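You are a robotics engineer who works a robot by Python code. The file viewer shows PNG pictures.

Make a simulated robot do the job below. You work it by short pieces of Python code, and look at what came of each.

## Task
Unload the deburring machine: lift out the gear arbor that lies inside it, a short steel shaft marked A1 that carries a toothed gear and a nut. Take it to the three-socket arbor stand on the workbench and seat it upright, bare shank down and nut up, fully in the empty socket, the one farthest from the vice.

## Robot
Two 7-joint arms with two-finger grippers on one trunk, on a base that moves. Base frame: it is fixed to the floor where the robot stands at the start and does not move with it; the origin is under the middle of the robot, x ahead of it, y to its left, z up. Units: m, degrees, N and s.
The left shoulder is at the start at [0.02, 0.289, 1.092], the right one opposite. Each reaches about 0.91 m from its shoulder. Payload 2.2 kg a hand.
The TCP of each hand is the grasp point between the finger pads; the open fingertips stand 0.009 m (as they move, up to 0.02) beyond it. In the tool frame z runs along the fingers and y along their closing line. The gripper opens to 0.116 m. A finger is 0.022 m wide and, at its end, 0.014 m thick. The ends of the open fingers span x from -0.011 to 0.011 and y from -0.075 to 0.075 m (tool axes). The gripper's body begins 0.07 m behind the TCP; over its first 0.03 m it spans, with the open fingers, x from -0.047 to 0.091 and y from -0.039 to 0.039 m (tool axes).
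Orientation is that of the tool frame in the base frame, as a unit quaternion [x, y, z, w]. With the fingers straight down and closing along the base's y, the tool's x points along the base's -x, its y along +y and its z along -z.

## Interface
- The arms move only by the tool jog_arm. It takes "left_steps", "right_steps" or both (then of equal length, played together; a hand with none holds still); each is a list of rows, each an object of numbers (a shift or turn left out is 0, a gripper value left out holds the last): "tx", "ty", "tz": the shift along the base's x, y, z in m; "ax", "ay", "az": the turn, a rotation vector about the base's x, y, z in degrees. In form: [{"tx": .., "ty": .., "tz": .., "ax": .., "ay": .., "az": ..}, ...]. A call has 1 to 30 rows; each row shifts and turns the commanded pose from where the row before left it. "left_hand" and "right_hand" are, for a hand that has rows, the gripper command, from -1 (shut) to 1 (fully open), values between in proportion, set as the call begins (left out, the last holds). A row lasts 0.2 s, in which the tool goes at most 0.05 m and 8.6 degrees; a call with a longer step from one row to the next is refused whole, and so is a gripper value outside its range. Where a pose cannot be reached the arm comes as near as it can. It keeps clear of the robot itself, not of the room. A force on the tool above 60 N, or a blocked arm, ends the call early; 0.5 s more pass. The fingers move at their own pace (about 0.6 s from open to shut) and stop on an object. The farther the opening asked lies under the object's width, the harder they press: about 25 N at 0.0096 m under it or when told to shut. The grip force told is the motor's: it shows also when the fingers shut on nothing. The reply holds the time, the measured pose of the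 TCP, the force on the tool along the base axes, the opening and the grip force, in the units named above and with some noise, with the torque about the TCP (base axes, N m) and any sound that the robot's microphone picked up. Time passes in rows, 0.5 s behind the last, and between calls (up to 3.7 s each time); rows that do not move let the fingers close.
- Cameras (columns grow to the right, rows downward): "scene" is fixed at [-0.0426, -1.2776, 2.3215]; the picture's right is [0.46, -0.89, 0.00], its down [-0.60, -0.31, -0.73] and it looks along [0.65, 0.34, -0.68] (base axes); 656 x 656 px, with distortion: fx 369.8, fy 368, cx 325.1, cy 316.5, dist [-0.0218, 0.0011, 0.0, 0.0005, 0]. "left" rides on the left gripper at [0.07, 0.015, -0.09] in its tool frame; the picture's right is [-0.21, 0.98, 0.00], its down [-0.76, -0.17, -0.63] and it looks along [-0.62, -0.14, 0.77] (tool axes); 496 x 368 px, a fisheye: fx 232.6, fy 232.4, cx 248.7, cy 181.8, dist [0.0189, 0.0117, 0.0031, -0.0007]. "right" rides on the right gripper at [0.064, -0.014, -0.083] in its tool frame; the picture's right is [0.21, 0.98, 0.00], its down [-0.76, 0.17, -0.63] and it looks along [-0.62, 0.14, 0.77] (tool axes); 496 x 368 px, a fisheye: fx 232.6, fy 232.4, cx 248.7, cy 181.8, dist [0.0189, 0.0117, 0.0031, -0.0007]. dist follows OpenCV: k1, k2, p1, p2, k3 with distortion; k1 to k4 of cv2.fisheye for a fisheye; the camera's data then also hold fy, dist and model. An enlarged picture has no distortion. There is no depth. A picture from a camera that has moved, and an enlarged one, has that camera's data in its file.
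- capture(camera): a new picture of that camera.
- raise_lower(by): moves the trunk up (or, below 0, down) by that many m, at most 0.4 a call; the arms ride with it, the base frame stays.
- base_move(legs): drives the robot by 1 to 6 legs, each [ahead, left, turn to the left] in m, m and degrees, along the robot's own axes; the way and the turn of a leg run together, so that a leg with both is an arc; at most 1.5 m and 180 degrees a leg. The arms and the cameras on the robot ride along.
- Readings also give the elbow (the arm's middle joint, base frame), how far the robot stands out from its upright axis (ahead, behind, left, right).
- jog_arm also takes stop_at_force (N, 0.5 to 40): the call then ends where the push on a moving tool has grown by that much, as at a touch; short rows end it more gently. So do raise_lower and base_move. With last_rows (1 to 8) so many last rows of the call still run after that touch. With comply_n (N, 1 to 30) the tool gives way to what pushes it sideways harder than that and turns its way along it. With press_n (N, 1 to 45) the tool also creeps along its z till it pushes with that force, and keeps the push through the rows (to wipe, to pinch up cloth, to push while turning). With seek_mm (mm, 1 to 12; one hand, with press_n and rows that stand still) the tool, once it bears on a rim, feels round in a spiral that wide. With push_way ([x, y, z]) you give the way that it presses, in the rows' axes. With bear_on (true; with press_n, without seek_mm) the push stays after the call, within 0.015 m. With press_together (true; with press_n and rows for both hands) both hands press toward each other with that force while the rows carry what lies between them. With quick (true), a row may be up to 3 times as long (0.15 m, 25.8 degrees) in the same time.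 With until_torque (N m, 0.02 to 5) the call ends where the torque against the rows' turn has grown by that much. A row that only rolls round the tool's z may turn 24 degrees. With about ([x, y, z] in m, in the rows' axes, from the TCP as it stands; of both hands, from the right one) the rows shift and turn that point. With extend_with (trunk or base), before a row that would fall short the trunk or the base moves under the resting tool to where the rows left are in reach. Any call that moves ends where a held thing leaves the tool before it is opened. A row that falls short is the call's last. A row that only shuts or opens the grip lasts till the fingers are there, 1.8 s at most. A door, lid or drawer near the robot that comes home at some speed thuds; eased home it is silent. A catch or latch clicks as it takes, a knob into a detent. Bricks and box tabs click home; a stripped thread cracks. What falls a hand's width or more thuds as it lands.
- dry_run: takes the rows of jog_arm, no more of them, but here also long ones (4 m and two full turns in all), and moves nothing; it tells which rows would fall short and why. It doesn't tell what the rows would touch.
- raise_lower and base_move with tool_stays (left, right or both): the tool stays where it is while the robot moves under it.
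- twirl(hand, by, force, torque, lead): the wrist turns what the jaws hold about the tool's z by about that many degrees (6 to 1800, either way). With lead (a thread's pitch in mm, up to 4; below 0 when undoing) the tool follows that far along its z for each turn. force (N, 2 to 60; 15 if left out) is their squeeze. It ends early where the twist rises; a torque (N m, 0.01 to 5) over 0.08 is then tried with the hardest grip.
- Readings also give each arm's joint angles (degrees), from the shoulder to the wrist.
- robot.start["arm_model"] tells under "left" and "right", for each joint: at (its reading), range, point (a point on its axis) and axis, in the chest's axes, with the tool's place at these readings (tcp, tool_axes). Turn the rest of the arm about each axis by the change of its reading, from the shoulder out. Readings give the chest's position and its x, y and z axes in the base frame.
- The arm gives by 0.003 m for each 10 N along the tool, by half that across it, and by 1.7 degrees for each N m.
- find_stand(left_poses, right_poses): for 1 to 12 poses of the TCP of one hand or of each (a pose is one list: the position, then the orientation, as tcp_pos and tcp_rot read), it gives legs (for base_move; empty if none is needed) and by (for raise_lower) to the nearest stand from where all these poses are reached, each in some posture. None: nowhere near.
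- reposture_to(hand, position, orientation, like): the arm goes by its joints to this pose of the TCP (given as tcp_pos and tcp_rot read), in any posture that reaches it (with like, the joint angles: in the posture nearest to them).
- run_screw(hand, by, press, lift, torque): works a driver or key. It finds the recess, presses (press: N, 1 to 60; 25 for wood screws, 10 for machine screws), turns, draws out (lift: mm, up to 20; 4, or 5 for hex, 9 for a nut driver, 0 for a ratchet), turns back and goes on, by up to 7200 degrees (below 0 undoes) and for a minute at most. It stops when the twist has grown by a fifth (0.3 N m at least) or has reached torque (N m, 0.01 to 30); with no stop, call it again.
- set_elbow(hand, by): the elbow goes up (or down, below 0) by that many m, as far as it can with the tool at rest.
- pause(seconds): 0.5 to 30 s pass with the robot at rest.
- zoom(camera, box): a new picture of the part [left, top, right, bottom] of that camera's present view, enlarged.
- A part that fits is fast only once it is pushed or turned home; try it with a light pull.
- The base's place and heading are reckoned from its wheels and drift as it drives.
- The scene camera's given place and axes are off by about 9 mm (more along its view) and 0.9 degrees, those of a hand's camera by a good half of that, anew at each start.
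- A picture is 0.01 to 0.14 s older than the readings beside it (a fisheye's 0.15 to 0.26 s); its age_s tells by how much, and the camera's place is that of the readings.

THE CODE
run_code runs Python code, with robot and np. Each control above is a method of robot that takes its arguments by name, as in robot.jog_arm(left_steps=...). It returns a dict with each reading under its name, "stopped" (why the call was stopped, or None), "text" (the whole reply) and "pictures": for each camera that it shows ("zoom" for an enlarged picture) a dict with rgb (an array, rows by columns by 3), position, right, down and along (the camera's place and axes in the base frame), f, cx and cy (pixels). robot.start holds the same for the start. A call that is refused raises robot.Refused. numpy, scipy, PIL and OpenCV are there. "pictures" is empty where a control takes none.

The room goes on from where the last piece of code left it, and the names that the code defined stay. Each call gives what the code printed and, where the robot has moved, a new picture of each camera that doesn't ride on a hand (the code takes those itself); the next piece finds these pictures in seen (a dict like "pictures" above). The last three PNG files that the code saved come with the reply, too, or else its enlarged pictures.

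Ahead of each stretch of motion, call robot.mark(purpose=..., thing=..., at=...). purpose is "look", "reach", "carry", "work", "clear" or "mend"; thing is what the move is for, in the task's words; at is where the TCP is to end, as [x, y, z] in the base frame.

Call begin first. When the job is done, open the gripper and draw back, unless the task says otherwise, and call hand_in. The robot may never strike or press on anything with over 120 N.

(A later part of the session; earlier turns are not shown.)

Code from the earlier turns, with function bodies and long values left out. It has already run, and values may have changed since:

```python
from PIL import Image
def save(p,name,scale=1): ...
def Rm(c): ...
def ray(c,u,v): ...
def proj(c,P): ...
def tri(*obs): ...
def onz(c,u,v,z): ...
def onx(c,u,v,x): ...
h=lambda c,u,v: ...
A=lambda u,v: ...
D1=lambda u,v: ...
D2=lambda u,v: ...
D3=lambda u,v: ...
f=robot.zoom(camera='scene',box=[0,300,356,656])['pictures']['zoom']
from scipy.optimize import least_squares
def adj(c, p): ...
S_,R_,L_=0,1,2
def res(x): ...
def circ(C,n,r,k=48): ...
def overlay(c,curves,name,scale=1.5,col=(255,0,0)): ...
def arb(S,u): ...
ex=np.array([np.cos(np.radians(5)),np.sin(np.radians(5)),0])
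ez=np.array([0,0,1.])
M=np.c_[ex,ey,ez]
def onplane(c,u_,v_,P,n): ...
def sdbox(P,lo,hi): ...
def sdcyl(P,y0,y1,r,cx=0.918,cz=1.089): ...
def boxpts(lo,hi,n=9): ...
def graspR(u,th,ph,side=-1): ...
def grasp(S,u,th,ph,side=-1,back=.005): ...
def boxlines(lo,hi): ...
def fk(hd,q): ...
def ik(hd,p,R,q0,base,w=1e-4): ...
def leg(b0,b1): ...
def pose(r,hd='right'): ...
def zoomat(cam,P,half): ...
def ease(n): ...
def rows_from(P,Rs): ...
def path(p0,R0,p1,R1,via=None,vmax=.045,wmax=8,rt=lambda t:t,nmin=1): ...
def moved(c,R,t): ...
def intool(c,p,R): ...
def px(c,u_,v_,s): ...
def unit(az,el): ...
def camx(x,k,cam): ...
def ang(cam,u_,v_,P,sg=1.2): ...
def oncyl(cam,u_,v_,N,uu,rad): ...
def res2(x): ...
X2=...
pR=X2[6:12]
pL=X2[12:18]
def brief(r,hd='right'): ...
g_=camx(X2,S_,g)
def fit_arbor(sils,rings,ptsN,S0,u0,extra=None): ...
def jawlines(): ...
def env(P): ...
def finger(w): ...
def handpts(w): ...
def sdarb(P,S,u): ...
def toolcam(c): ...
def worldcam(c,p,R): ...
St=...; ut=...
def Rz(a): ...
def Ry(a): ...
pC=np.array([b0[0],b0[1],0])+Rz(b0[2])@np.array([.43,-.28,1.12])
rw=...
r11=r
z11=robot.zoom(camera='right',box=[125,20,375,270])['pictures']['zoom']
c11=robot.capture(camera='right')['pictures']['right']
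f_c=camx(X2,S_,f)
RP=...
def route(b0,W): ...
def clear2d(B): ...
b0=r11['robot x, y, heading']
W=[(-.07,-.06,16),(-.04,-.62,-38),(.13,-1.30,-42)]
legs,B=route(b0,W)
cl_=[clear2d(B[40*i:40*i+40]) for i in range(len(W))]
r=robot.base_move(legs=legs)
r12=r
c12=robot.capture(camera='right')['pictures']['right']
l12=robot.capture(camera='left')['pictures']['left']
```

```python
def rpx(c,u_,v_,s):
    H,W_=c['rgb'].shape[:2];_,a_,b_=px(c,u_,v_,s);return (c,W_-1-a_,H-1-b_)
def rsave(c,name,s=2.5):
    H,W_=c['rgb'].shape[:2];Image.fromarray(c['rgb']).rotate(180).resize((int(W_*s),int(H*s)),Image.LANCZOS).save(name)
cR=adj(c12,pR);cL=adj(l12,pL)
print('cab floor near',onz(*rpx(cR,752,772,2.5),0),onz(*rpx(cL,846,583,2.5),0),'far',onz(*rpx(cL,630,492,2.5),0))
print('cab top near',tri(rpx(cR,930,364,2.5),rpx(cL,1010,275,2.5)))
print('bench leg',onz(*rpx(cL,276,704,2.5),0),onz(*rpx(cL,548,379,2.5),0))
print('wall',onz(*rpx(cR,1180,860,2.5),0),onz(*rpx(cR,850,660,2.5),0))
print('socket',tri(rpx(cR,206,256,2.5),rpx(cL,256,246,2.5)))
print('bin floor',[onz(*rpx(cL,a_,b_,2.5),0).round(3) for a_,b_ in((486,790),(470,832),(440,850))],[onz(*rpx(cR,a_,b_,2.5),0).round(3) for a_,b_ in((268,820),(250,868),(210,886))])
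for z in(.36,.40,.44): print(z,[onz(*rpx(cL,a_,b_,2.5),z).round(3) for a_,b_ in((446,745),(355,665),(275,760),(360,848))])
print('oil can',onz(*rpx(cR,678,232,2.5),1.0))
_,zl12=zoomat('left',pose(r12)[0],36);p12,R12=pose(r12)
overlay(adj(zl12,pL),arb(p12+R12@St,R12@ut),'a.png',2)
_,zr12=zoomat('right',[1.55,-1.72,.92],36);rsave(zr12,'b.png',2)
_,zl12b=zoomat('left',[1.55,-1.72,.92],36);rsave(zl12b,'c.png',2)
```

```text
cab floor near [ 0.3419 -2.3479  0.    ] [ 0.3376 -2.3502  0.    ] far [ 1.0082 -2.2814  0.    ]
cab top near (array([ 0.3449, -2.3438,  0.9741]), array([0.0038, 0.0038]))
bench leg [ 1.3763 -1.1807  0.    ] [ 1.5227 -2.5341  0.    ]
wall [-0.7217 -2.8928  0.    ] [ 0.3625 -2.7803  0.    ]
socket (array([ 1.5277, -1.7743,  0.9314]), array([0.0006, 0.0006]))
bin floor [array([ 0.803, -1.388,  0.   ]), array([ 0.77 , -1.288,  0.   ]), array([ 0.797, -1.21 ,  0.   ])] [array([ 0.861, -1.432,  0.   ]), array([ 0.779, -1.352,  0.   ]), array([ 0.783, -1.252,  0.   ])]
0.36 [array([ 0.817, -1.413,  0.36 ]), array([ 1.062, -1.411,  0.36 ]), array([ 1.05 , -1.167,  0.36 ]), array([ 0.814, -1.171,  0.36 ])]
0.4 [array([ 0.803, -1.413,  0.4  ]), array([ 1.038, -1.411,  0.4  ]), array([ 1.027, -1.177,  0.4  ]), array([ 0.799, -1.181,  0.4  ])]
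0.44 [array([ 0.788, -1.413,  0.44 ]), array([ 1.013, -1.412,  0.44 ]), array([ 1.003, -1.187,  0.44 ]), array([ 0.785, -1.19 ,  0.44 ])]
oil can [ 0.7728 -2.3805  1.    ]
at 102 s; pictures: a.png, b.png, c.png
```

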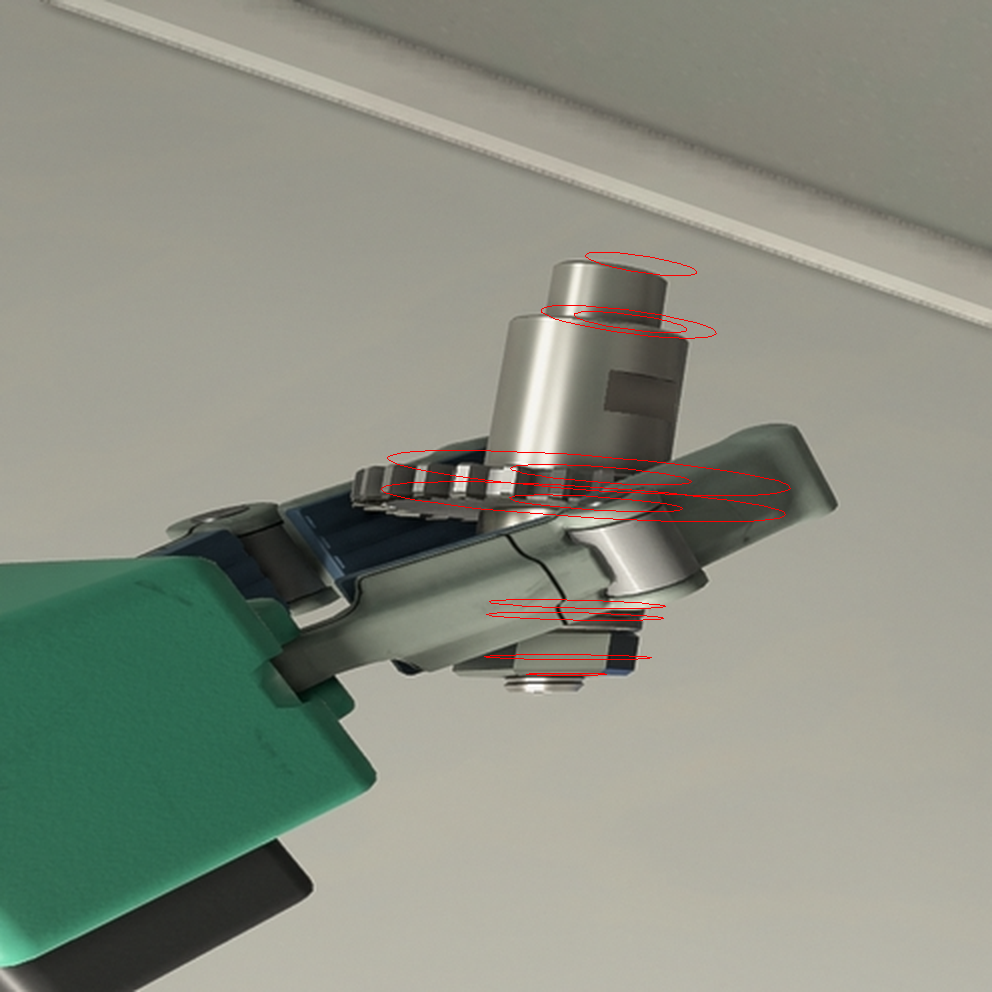

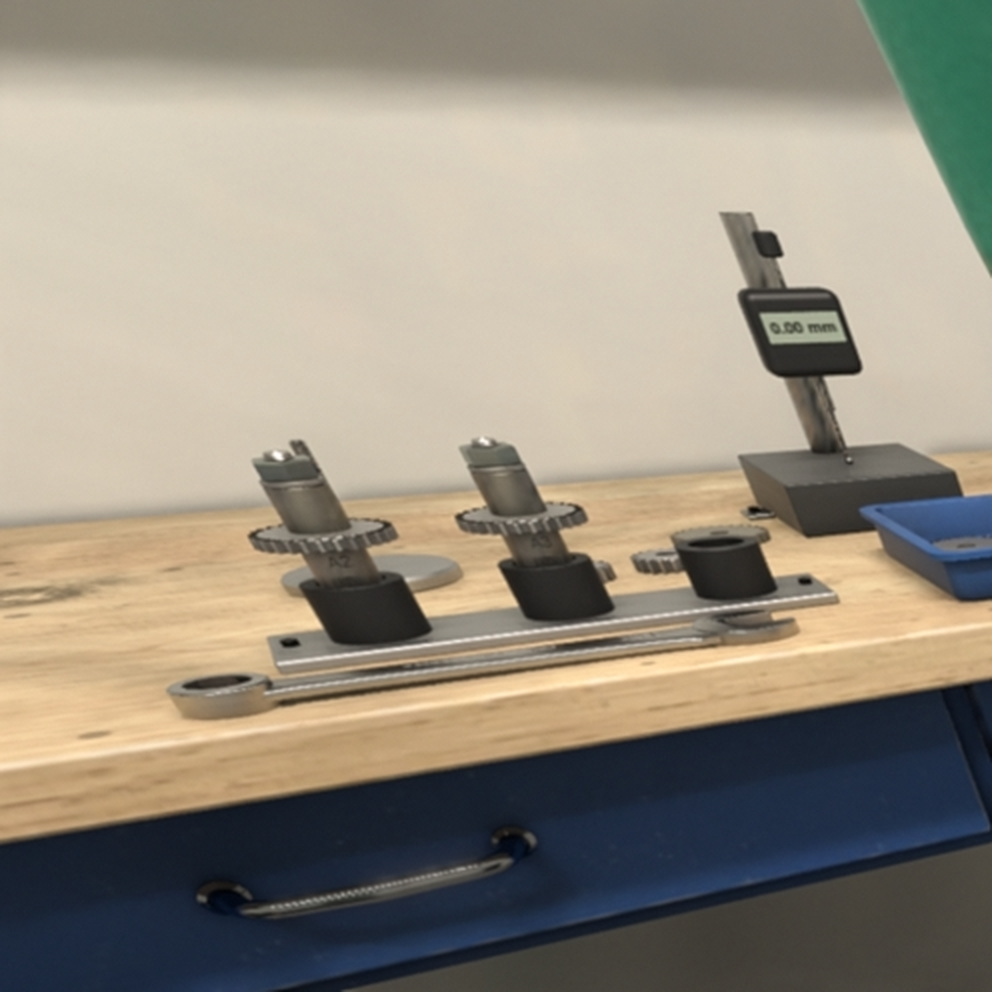

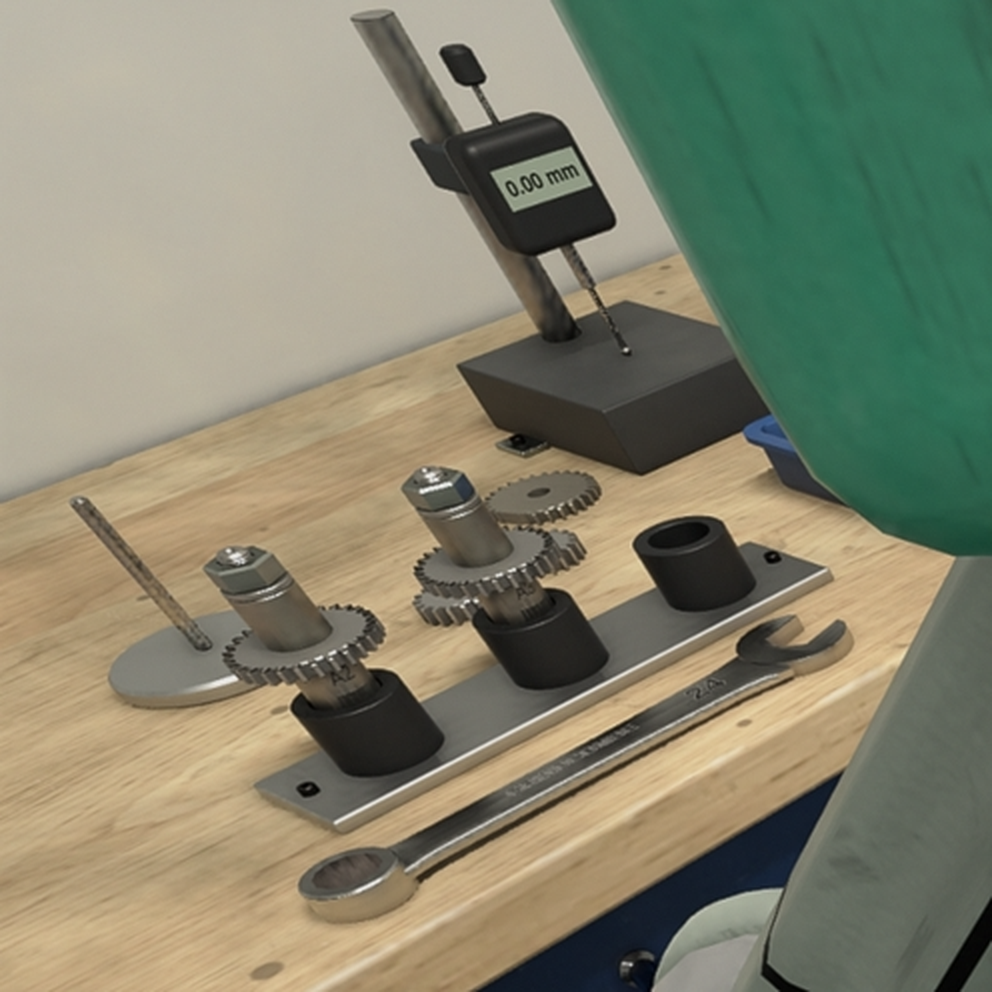

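```python
zr12_=adj(zr12,pR);zl12_=adj(zl12b,pL)
print('socket',tri(rpx(zr12_,716,541,2),rpx(zl12_,679,535,2),px(g_,799,504,1.5)))
print('A3 nut',tri(rpx(zr12_,484,440,2),rpx(zl12_,431,470,2),px(g_,594,291,1.5)),'A2',tri(rpx(zr12_,276,454,2),rpx(zl12_,234,551,2),px(g_,306,214,1.5)))
print('screw',tri(rpx(zr12_,805,579,2),rpx(zl12_,771,555,2),px(g_,890,593,1.5)))
can=onz(*rpx(cR,678,232,2.5),.97);print(can)
_,zc=zoomat('right',can,30);rsave(zc,'a.png',1.5)
b0=r12['robot x, y, heading']
W=[(.40,-1.72,-5),(.77,-1.81,12)]
legs,B=route(b0,W);print(np.array(legs))
for i in range(len(W)): print(clear2d(B[40*i:40*i+40]))
print('elbow-can',min(np.linalg.norm((np.array([x[0],x[1],0])+Rz(x[2])@np.array([.14,-.509,0])-can)[:2]) for x in B))
```

```text
socket (array([ 1.5233, -1.7732,  0.9381]), array([0.0017, 0.0038, 0.0023]))
A3 nut (array([ 1.5155, -1.6835,  1.007 ]), array([0.0021, 0.0035, 0.0015])) A2 (array([ 1.5088, -1.5929,  1.006 ]), array([0.0021, 0.0034, 0.0015]))
screw (array([ 1.5279, -1.8134,  0.9085]), array([0.0019, 0.0042, 0.0024]))
[ 0.8626 -2.4782  0.97  ]
[[ 0.4281 -0.274  37.8   ]
 [ 0.3652 -0.1128 17.    ]]
{'handle': (1.147, 'rl'), 'door': (1.134, 'lsh'), 'panel': (0.098, 'lelb'), 'cab': (-0.039, 'relb'), 'bin': (0.151, 'fl')}
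{'handle': (1.449, 'lelb'), 'door': (1.417, 'lelb'), 'panel': (0.267, 'lelb'), 'cab': (-0.122, 'relb'), 'bin': (0.065, 'fl')}
elbow-can 0.1950273365871557
at 102 s; pictures: a.png
```

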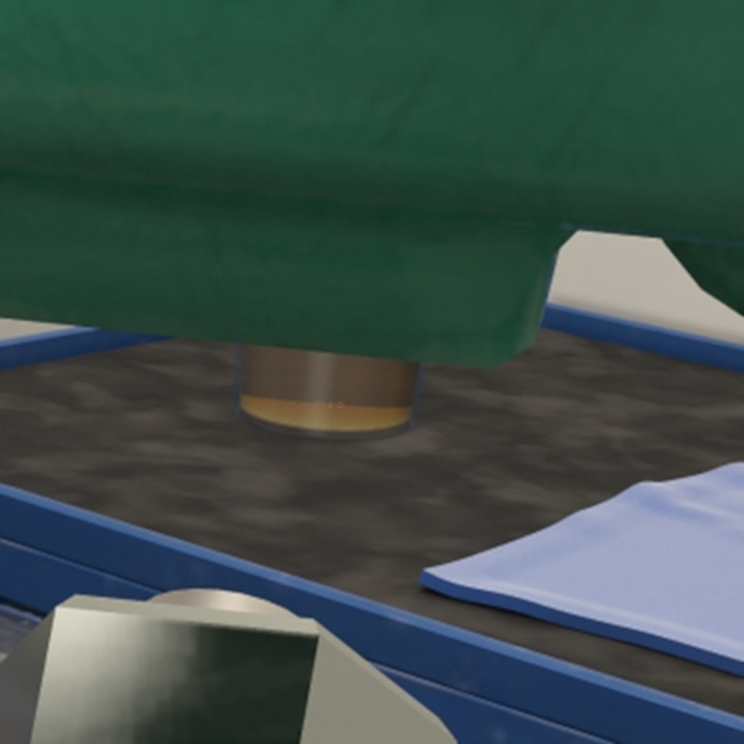

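```python
W=[(.38,-1.72,-7),(.76,-1.81,11)]
legs,B=route(b0,W)
robot.mark(purpose='carry',thing='gear arbor A1',at=[1.523,-1.773,0.963])
r=robot.base_move(legs=legs);brief(r);r13=r;p13,R13=pose(r)
K0=np.array([1.523,-1.773,.937])
c13,zr13=zoomat('right',K0+[0,.07,.02],50);rsave(zr13,'a.png',2.5)
l13,zl13=zoomat('left',K0+[0,.07,.02],55);rsave(zl13,'b.png',2.5)
z13=robot.zoom(camera='right',box=[125,20,375,270])['pictures']['zoom'];overlay(toolcam(z13),arb(St,ut),'c.png',2)
```

```text
{'stopped': None, 't': 122.3, 'right_tcp_pos': [1.2069, -2.0155, 1.1219], 'right_tcp_rot': [0.005, 0.992, 0.003, 0.129], 'right_ft_force': [-1.3, -0.7, -4.9], 'right_torque': [-0.01, -0.03, 0.04], 'right_grip_width': 0.058, 'right_gripper_force': 25.0, 'right_joint angles': [161.1, 40.2, 41.8, 116.1, -56.2, -72.4, 61.9], 'right_elbow': [0.9529, -2.2877, 1.3608], 'robot x, y, heading': [0.739, -1.8074, 9.4], 'stands out': [0.457, 0.308, 0.404, 0.592], 'chest position': [0.741, -1.8115, 1.0903]}
at 123 s; pictures: scene, a.png, b.png, c.png
```

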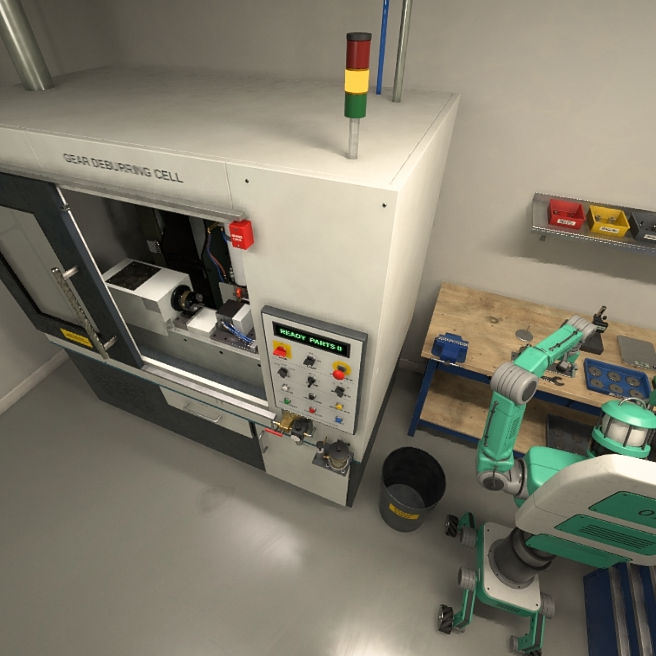

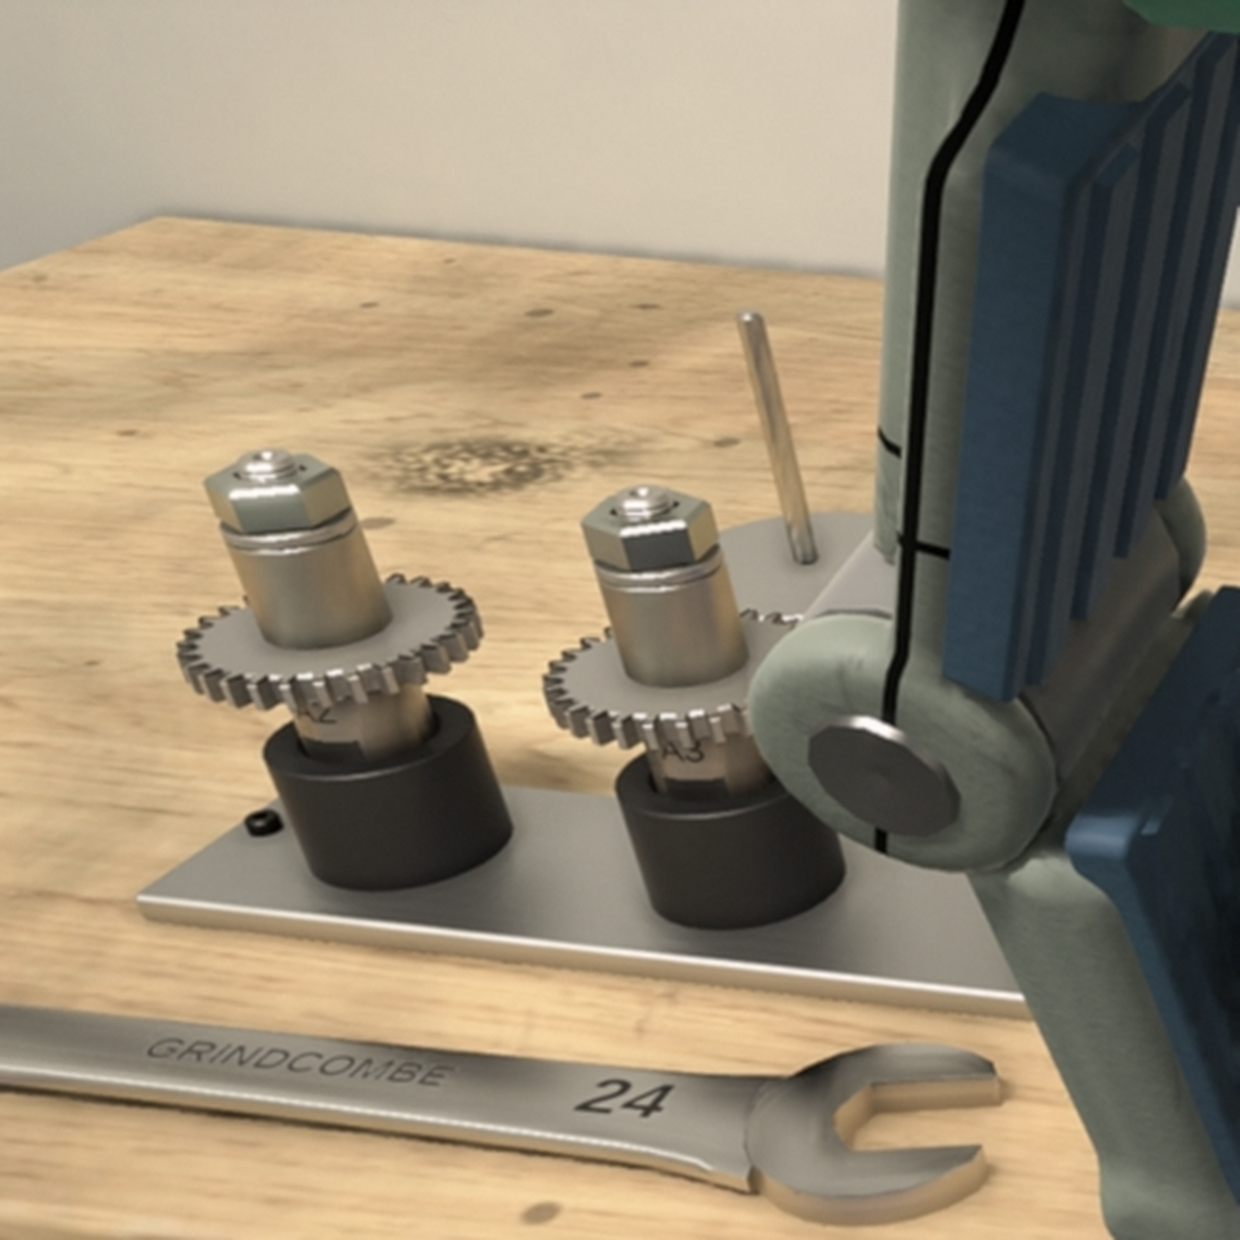

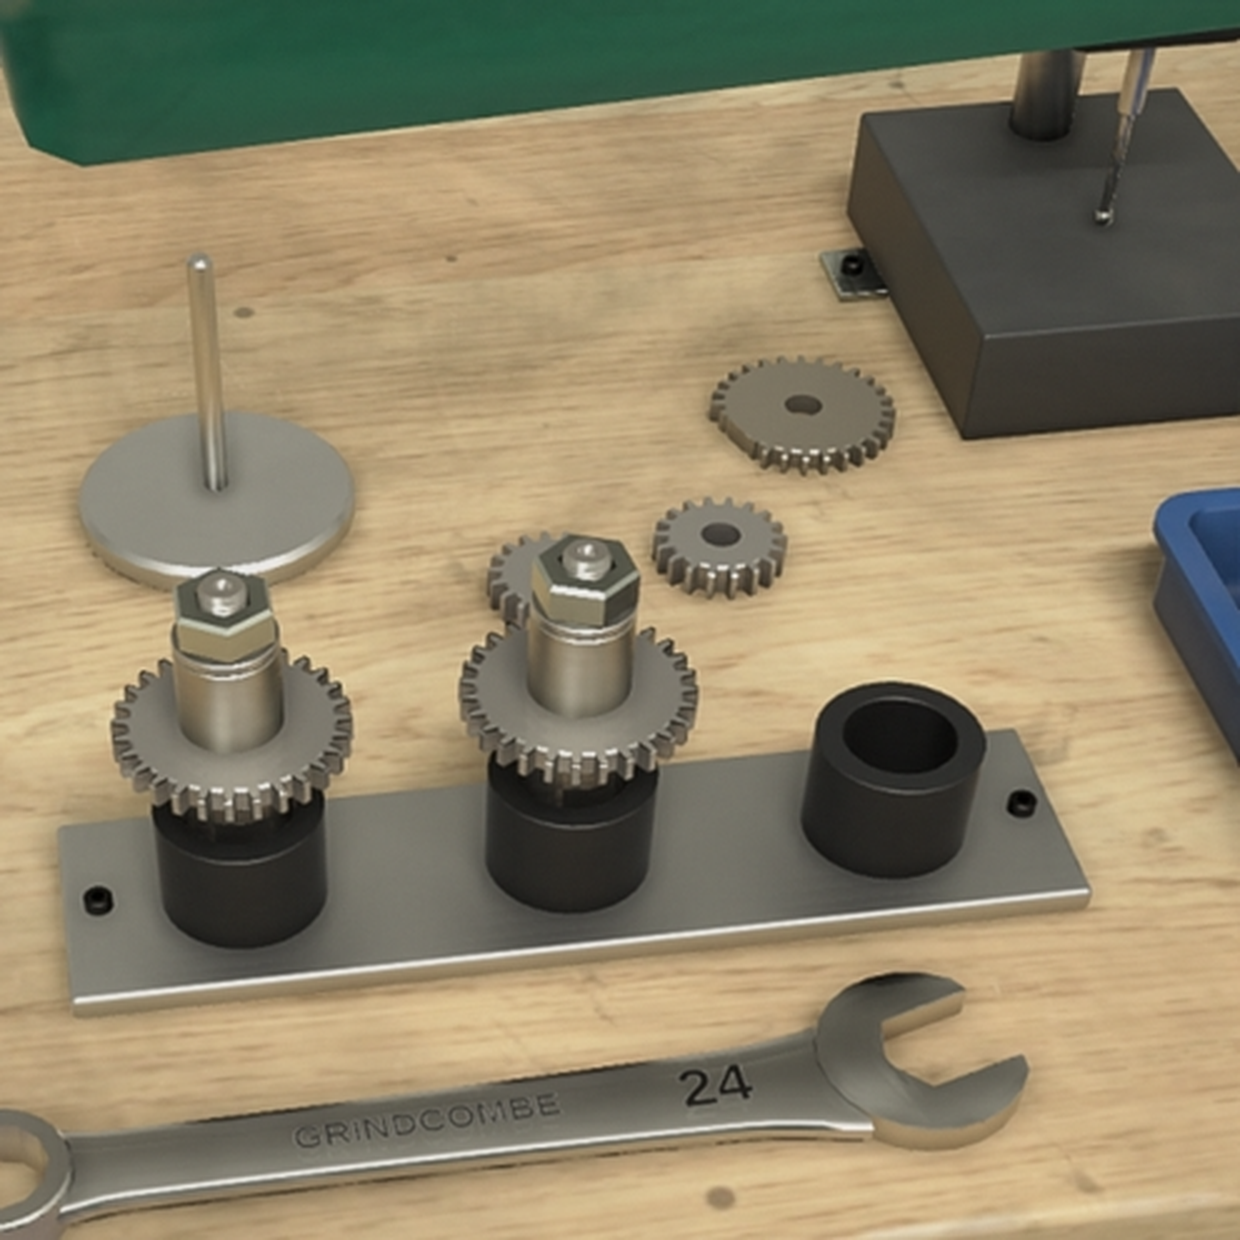

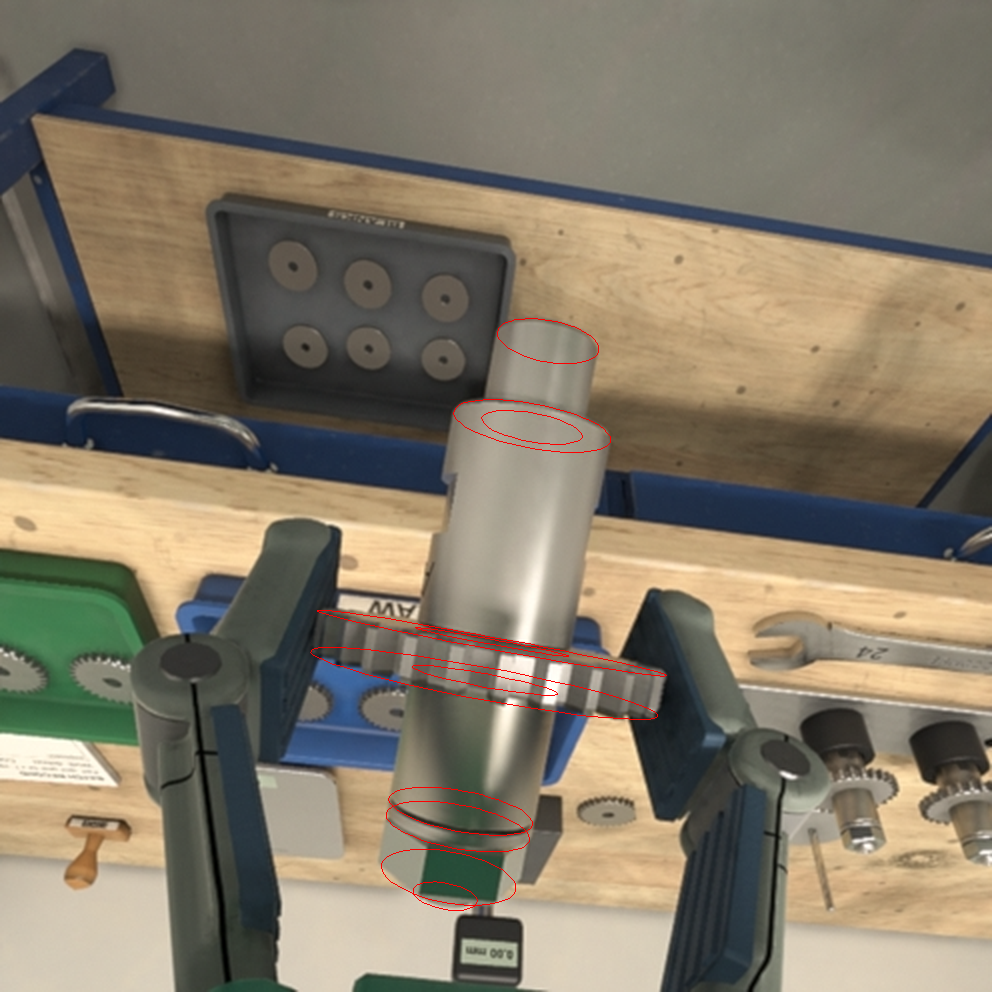

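```python
zr13_=adj(zr13,pR);zl13_=adj(zl13,pL)
n2=tri(rpx(zr13_,264,458,2.5),rpx(zl13_,222,585,2.5));n3=tri(rpx(zr13_,643,494,2.5),rpx(zl13_,587,551,2.5));sw=tri(rpx(zr13_,261,817,2.5),rpx(zl13_,98,896,2.5))
print(n2,n3,sw)
K=2*n3[0]-n2[0];K[2]=n3[0][2]-.101+.030
print(K,onz(*rpx(zl13_,900,735,2.5),K[2]))
print('inner',np.linalg.norm(onz(*rpx(zl13_,843,735,2.5),K[2])-onz(*rpx(zl13_,957,735,2.5),K[2])),'outer',np.linalg.norm(onz(*rpx(zl13_,814,737,2.5),K[2])-onz(*rpx(zl13_,986,737,2.5),K[2])))
def upright(az):
    # tool orientation with the held arbor vertical and the fingers pointing to azimuth az
    f_=np.array([0,0,1.])-ut*ut[2];f_/=np.linalg.norm(f_)
    return Rz(az)@np.array([f_,np.cross(ut,f_),ut])
b0=r13['robot x, y, heading']
for az in(-5,5,15):
    RU=upright(az);pSeat=K-[0,0,.03]-RU@St;pA=pSeat+[0,0,.03+.025]
    rw,P,Rs=path(p13,R13,pA,RU,via=[pA+[-.05,-.04,.09]],vmax=.04)
    q=np.array(r13['right_joint angles']);m6=99
    for p_,R_m in zip(P+[pSeat],Rs+[RU]):
        q,e_,PP=ik('right',p_,R_m,q,b0);m6=min(m6,abs(q[5]))
    print(az,len(rw),pSeat,q.round(),m6,PP[3],robot.dry_run(right_steps=rw+rows_from([pA,pSeat],[RU,RU]))['text'])
    H=pSeat+handpts(.076)@RU.T;print('lowest',H[np.argmin(H[:,2])],'to A3',sdarb(H,n3[0]-.101*ez,ez))
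```

```text
(array([ 1.5038, -1.6067,  1.0106]), array([0.001, 0.001])) (array([ 1.5115, -1.6967,  1.0104]), array([0.0009, 0.0009])) (array([ 1.5007, -1.5672,  0.9121]), array([0.0007, 0.0007]))
[ 1.5193 -1.7867  0.9394] [ 1.5214 -1.7883  0.9394]
inner 0.031067937935206933 outer 0.04683641959130408
-5 17 [ 1.5199 -1.7869  0.9653] [118.  -8.  27.  63. -96. -40.  99.] 39.93082408793578 [ 1.1202 -1.9683  1.2342] every row is in reach
lowest [ 1.3975 -1.7766  0.9372] to A3 0.005497951458645187
5 17 [ 1.5199 -1.7868  0.9653] [ 119.   -3.   30.   68. -105.  -33.   98.] 32.61994594698601 [ 1.1265 -1.9988  1.2423] every row is in reach
lowest [ 1.3976 -1.7979  0.9372] to A3 0.007522787809394714
15 17 [ 1.5199 -1.7867  0.9653] [ 117.    3.   35.   71. -113.  -27.   92.] 27.00734993895306 [ 1.1369 -2.0372  1.2378] every row is in reach
lowest [ 1.4014 -1.8188  0.9372] to A3 0.00569562436131333
at 123 s; pictures: scene
```

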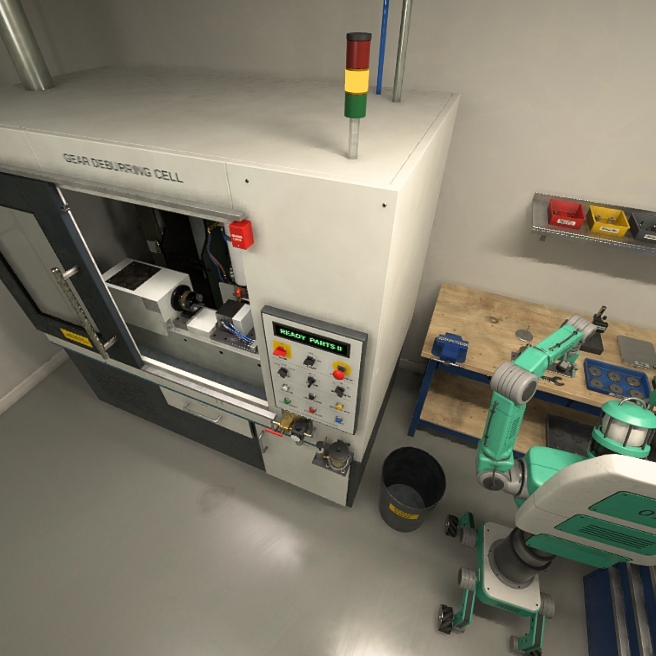

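```python
K=np.array([1.520,-1.7872,.9394])
RU=upright(5);pSeat=K-[0,0,.03]-RU@St;pA=pSeat+[0,0,.03+.022]
rw,P,Rs=path(p13,R13,pA,RU,via=[pA+[-.07,-.06,.085],pA+[0,0,.035]],vmax=.045,rt=lambda t:min(1,t/.85))
print(len(rw),np.array(P)[-5:])
robot.mark(purpose='carry',thing='gear arbor A1',at=[float(v) for v in pSeat])
r=robot.jog_arm(right_steps=rw+[{},{}]);brief(r);r14=r;p14,R14=pose(r)
c14,zr14=zoomat('right',K+[0,0,.012],62);rsave(zr14,'a.png',2.5)
l14,zl14=zoomat('left',K+[0,.0,.04],34);rsave(zl14,'b.png',2.5)
rsave(c14,'c.png',2.5)
```

```text
19 [[ 1.5129 -1.7937  1.0378]
 [ 1.5171 -1.7903  1.0312]
 [ 1.5196 -1.7882  1.0247]
 [ 1.5205 -1.7874  1.0197]
 [ 1.5206 -1.7873  1.0173]]
{'stopped': None, 't': 127.6, 'right_tcp_pos': [1.5233, -1.786, 1.0172], 'right_tcp_rot': [-0.039, 0.885, 0.018, 0.464], 'right_ft_force': [-0.5, -0.9, -4.6], 'right_mean force': [0.19, -0.02, -5.02], 'right_torque': [0.0, 0.0, -0.01], 'right_grip_width': 0.058, 'right_gripper_force': 24.4, 'right_joint angles': [123.5, -2.6, 31.7, 67.9, -96.5, -34.0, 88.9], 'right_elbow': [1.1086, -2.0072, 1.2695], "right joints allow a turn about the tool's z of": [90.0, -260.0], 'robot x, y, heading': [0.7389, -1.8072, 9.4], 'stands out': [0.804, 0.307, 0.407, 0.353], 'chest position': [0.7435, -1.808, 1.0892]}
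at 128 s; pictures: scene, a.png, b.png, c.png
```

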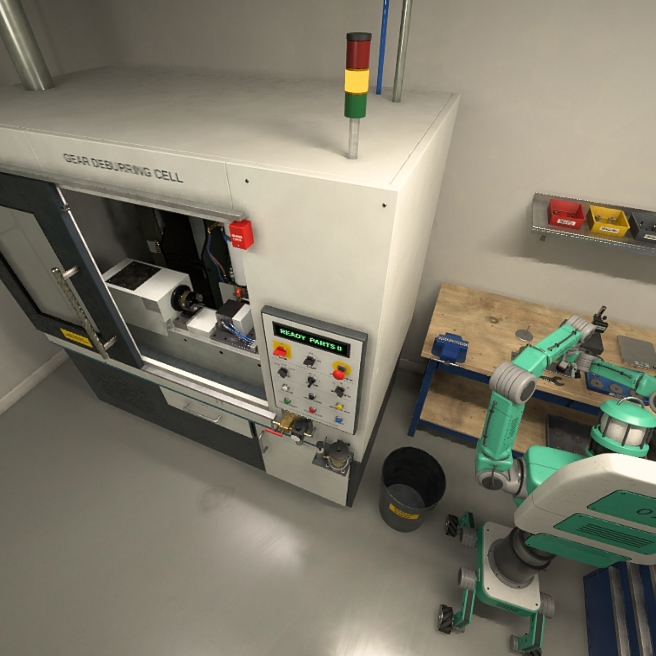

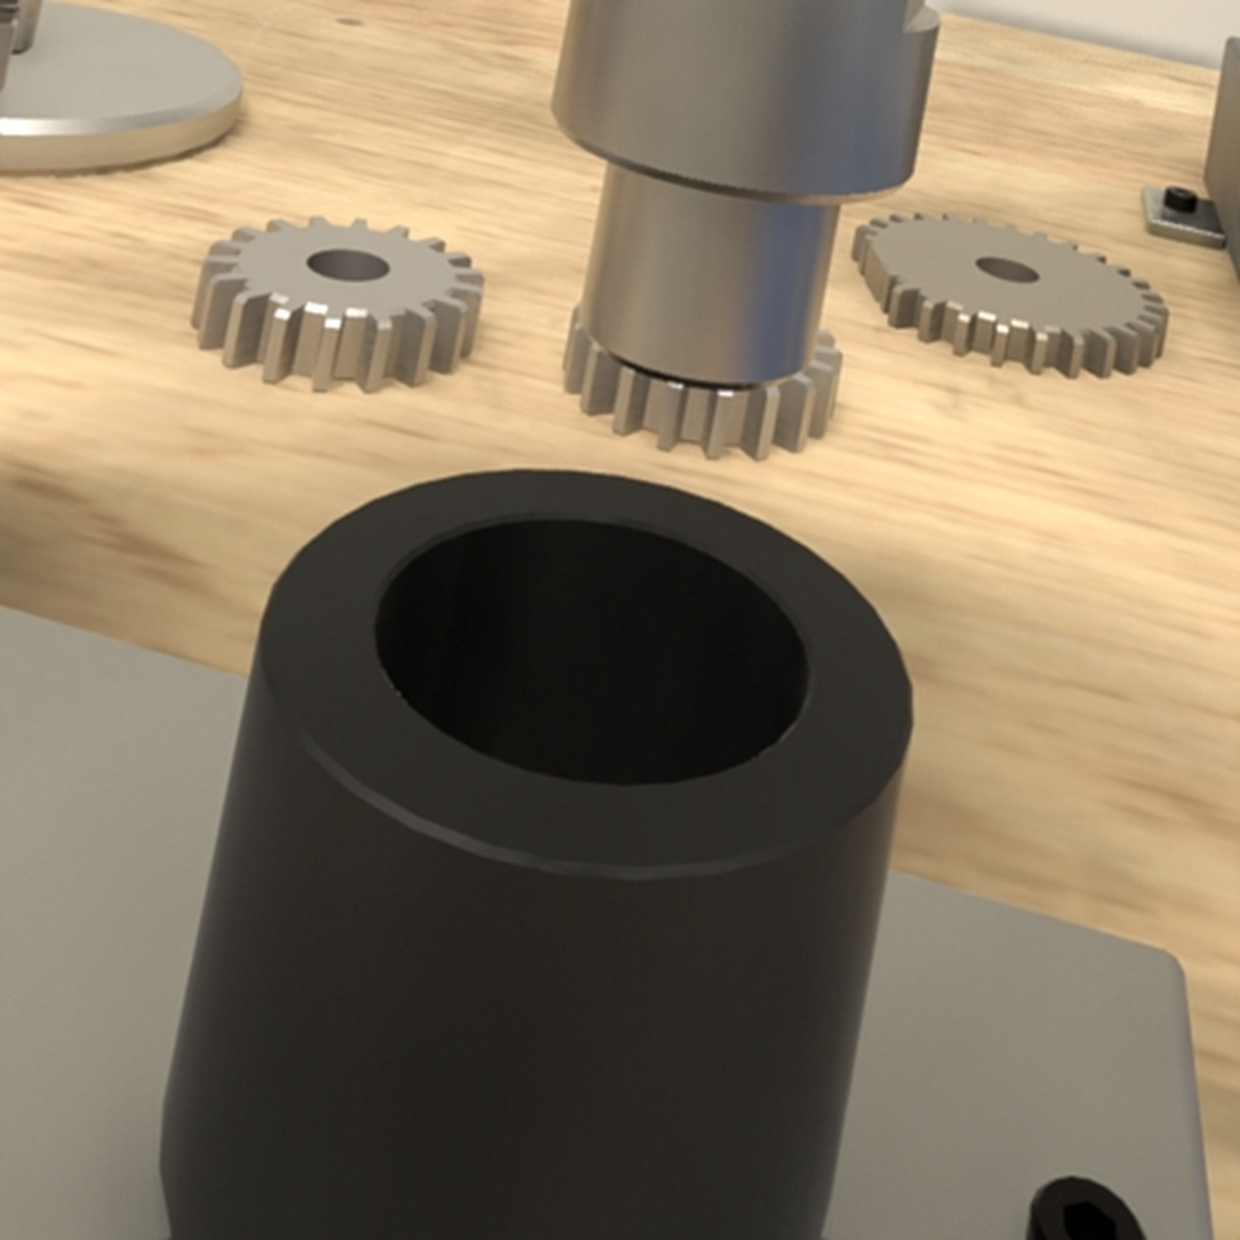

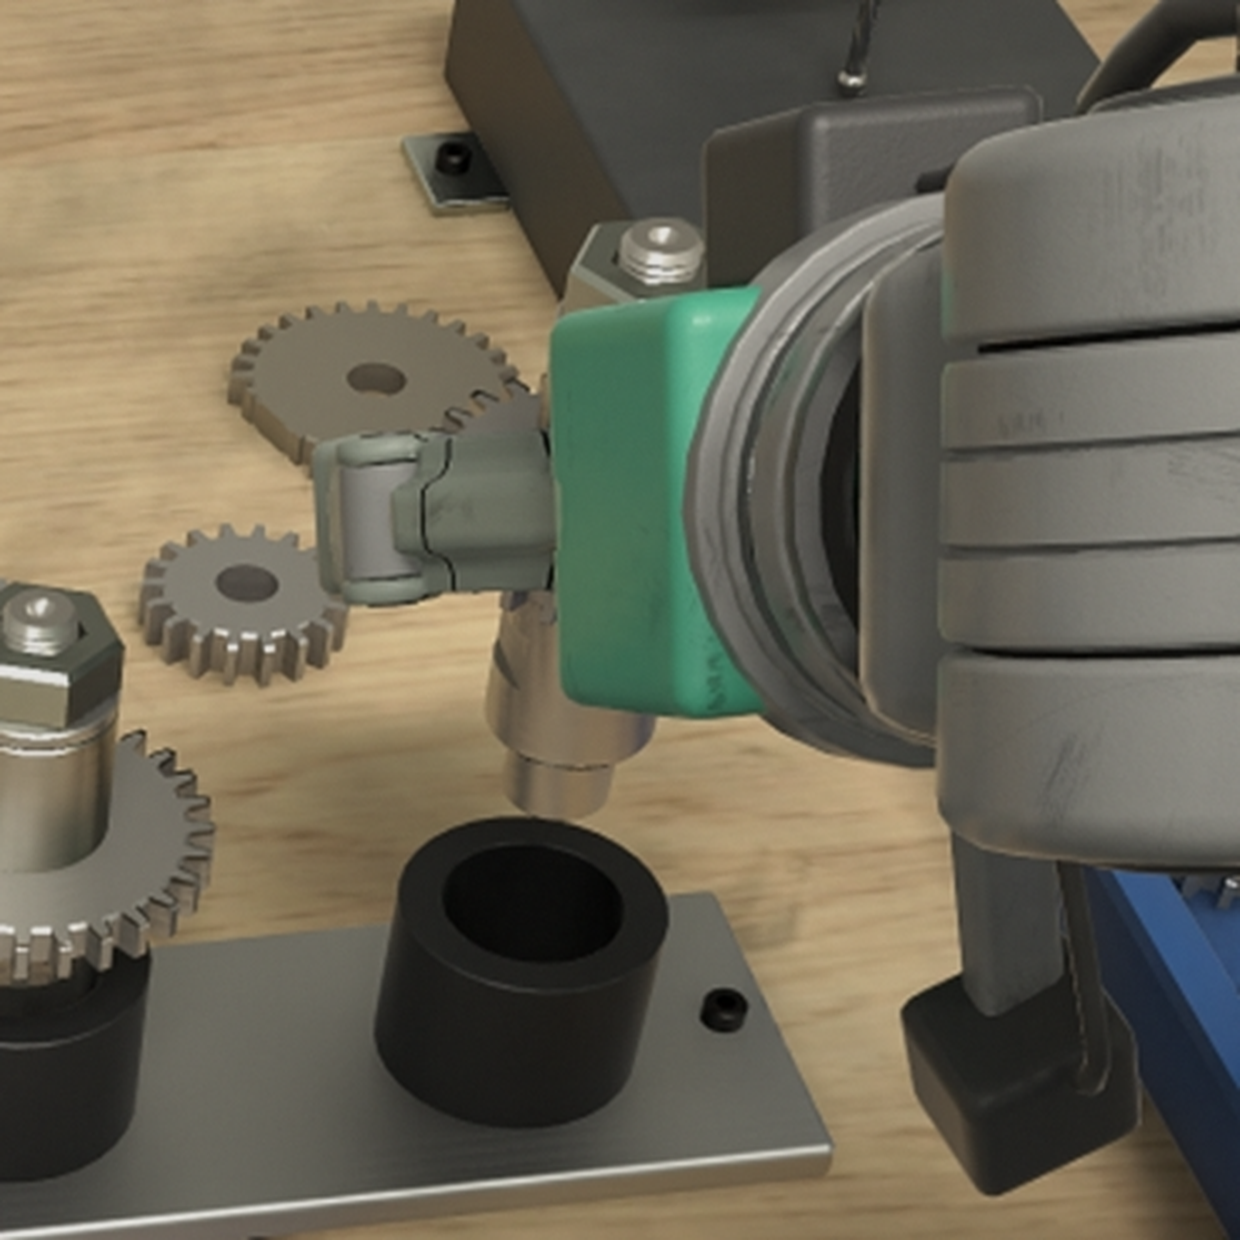

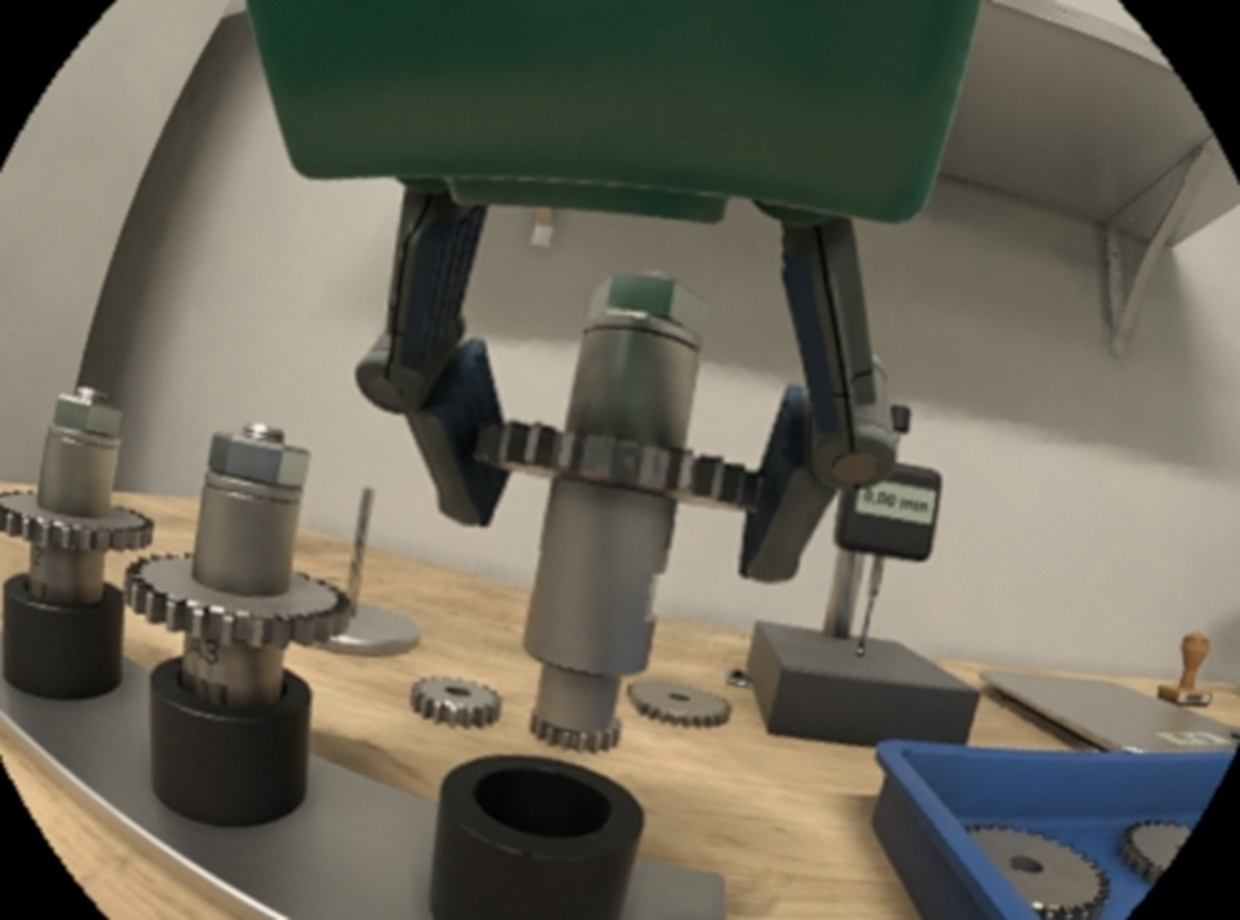

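```python
from scipy.ndimage import map_coordinates,gaussian_filter
def ringres(cam,C,n,rr,Q):
    cp=proj(cam,circ(C,n,rr,721));out=[]
    for q in Q:
        i=min(np.argmin(np.linalg.norm(cp-q,axis=1)),719);t=cp[i+1]-cp[i];t/=np.linalg.norm(t);out.append(t[0]*(q-cp[i])[1]-t[1]*(q-cp[i])[0])
    return out
def silres(cam,C,n_,rr,Q):
    out=[]
    for q in Q:
        o,d=ray(cam,*q);n=np.cross(d,n_);n/=np.linalg.norm(n);out.append((abs((C-o)@n)-rr)/np.linalg.norm(C-o)*cam['f'])
    return out
def Q_(cam,L,s=2.5): return np.array([rpx(cam,a_,b_,s)[1:] for a_,b_ in L])
def snap(cam,Q,cen=None,nrm=None,w=2.5):
    g=gaussian_filter(cam['rgb'].astype(float).mean(2),.6);out=[]
    for q in Q:
        n=(q-cen) if nrm is None else np.array(nrm,float);n=n/np.linalg.norm(n);t=np.array([-n[1],n[0]]);ts=np.arange(-w,w+.01,.1)
        pr=sum(map_coordinates(g,((q+k*t)[:,None]+np.outer(n,ts))[::-1],order=3) for k in(-1,0,1))
        out.append(q+n*ts[np.argmax(np.abs(np.gradient(pr)))])
    return np.array(out)
Rin=Q_(zr14,[(375,630),(390,580),(440,542),(500,524),(570,519),(660,533),(740,571),(790,620),(808,672),(795,722),(750,760),(690,780),(620,784),(540,773),(460,741),(400,690)]);Rin=snap(zr14,Rin,Rin.mean(0))
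Rsil=snap(zr14,Q_(zr14,[(252,668),(222,815),(195,950),(172,1060),(908,755),(890,850),(866,1000),(845,1120)]),nrm=(1,.19))
Lin=Q_(zl14,[(443,903),(455,873),(490,850),(533,844),(580,854),(612,878),(623,906),(610,936),(575,958),(533,963),(487,954),(455,932)]);Lin=snap(zl14,Lin,Lin.mean(0))
Lsil=snap(zl14,Q_(zl14,[(395,905),(385,960),(377,1000),(665,935),(655,985),(645,1030)]),nrm=(1,.19))
Ltip=snap(zl14,Q_(zl14,[(507,760),(504,778),(613,775),(610,792)]),nrm=(1,.19))
Lsh=snap(zl14,Q_(zl14,[(492,665),(488,695),(654,725)]),nrm=(1,.19))
Lshr=Q_(zl14,[(530,760),(565,767),(600,765)]);Lnut=Q_(zl14,[(661,237)])[0]
cw=worldcam(zr14,p14,R14);Sw=p14+R14@St;uw=R14@ut;cl0=adj(zl14,pL)
Rtip=snap(zr14,Q_(zr14,[(602,190),(590,260),(836,230),(826,300)]),nrm=(1,.19));Rsh=snap(zr14,Q_(zr14,[(568,20),(557,85),(934,60),(920,150)]),nrm=(1,.19))
print('held check',np.round(silres(cw,Sw,uw,.009,Rtip),1),np.round(silres(cw,Sw,uw,.014,Rsh),1),np.round(ringres(cw,Sw,uw,.009,Q_(zr14,[(660,378),(700,385),(750,387)])),1))
def fK(x):
    Kx=x[:3];cl=adj(cl0,x[5:11]);n=np.array([x[11],x[12],1.]);n/=np.linalg.norm(n)
    r=ringres(cw,Kx-.0003*ez,n,x[3],Rin)+silres(cw,Kx,n,x[4],Rsil)+ringres(cl,Kx-.0003*ez,n,x[3],Lin)+silres(cl,Kx,n,x[4],Lsil)
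    r+=silres(cl,Sw,uw,.009,Ltip)+silres(cl,Sw,uw,.014,Lsh)+ringres(cl,Sw+.0153*uw,uw,.014,Lshr)+list((proj(cl,Sw+.101*uw)[0]-Lnut)/3)
    return np.r_[np.array(r)/.4,x[5:8]/[.004,.004,.01],x[8:11]/.008,x[11:13]/.01]
s=least_squares(fK,np.r_[K,.015,.023,np.zeros(8)],x_scale=.001,loss='soft_l1',diff_step=None)
sd=np.sqrt(np.diag(np.linalg.inv(s.jac.T@s.jac)));print(s.cost,s.x,sd[:5]);print(s.fun.round(1))
K14=s.x[:3];print('tip',Sw,'axis',uw,'K - shoulder',K14-(Sw+.015*uw))
cl=adj(cl0,s.x[5:11]);pL2=s.x[5:11];rin,rout=s.x[3:5]
sk=[circ(K14,ez,rin),circ(K14,ez,rout),circ(K14-.03*ez,ez,rout)]
overlay(cw,arb(Sw,uw)+sk,'a.png',2);overlay(cl,arb(Sw,uw)+sk,'b.png',2)
```

```text
held check [-0.7 -0.8  0.6  0.7] [-0.5 -0.6  0.3  0.4] [-0.2 -0.7 -0.6]
18.973684471759082 [ 1.5165 -1.7843  0.942   0.0154  0.023   0.0004 -0.0007  0.0003 -0.0013
  0.0028  0.0004  0.0071  0.0004] [0.0003 0.0001 0.0002 0.0001 0.0001]
[ 0.5 -0.5 -0.2 -0.2 -0.2  0.2 -0.3  0.1  0.3 -0.2  0.8 -0.3 -0.1 -0.4
  0.1 -0.8  0.7  0.4  0.1 -0.1 -1.5 -0.3  0.6  0.6 -0.3 -0.2 -0.1  0.2
  0.3  0.1  0.4  0.5  0.8  0.1  0.5 -0.2 -1.3  0.3  0.7 -0.5 -1.1 -1.
 -1.8 -9.1 -0.1 -0.3 -0.2  0.2 -0.3  1.3 -0.2 -1.6 -1.8 -2.3  0.1 -0.2
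  0.  -0.2  0.4  0.   0.7  0. ]
tip [ 1.5227 -1.7859  0.9613] axis [-0.0009  0.0011  1.    ] K - shoulder [-0.0062  0.0016 -0.0343]
at 128 s; pictures: a.png, b.png
```

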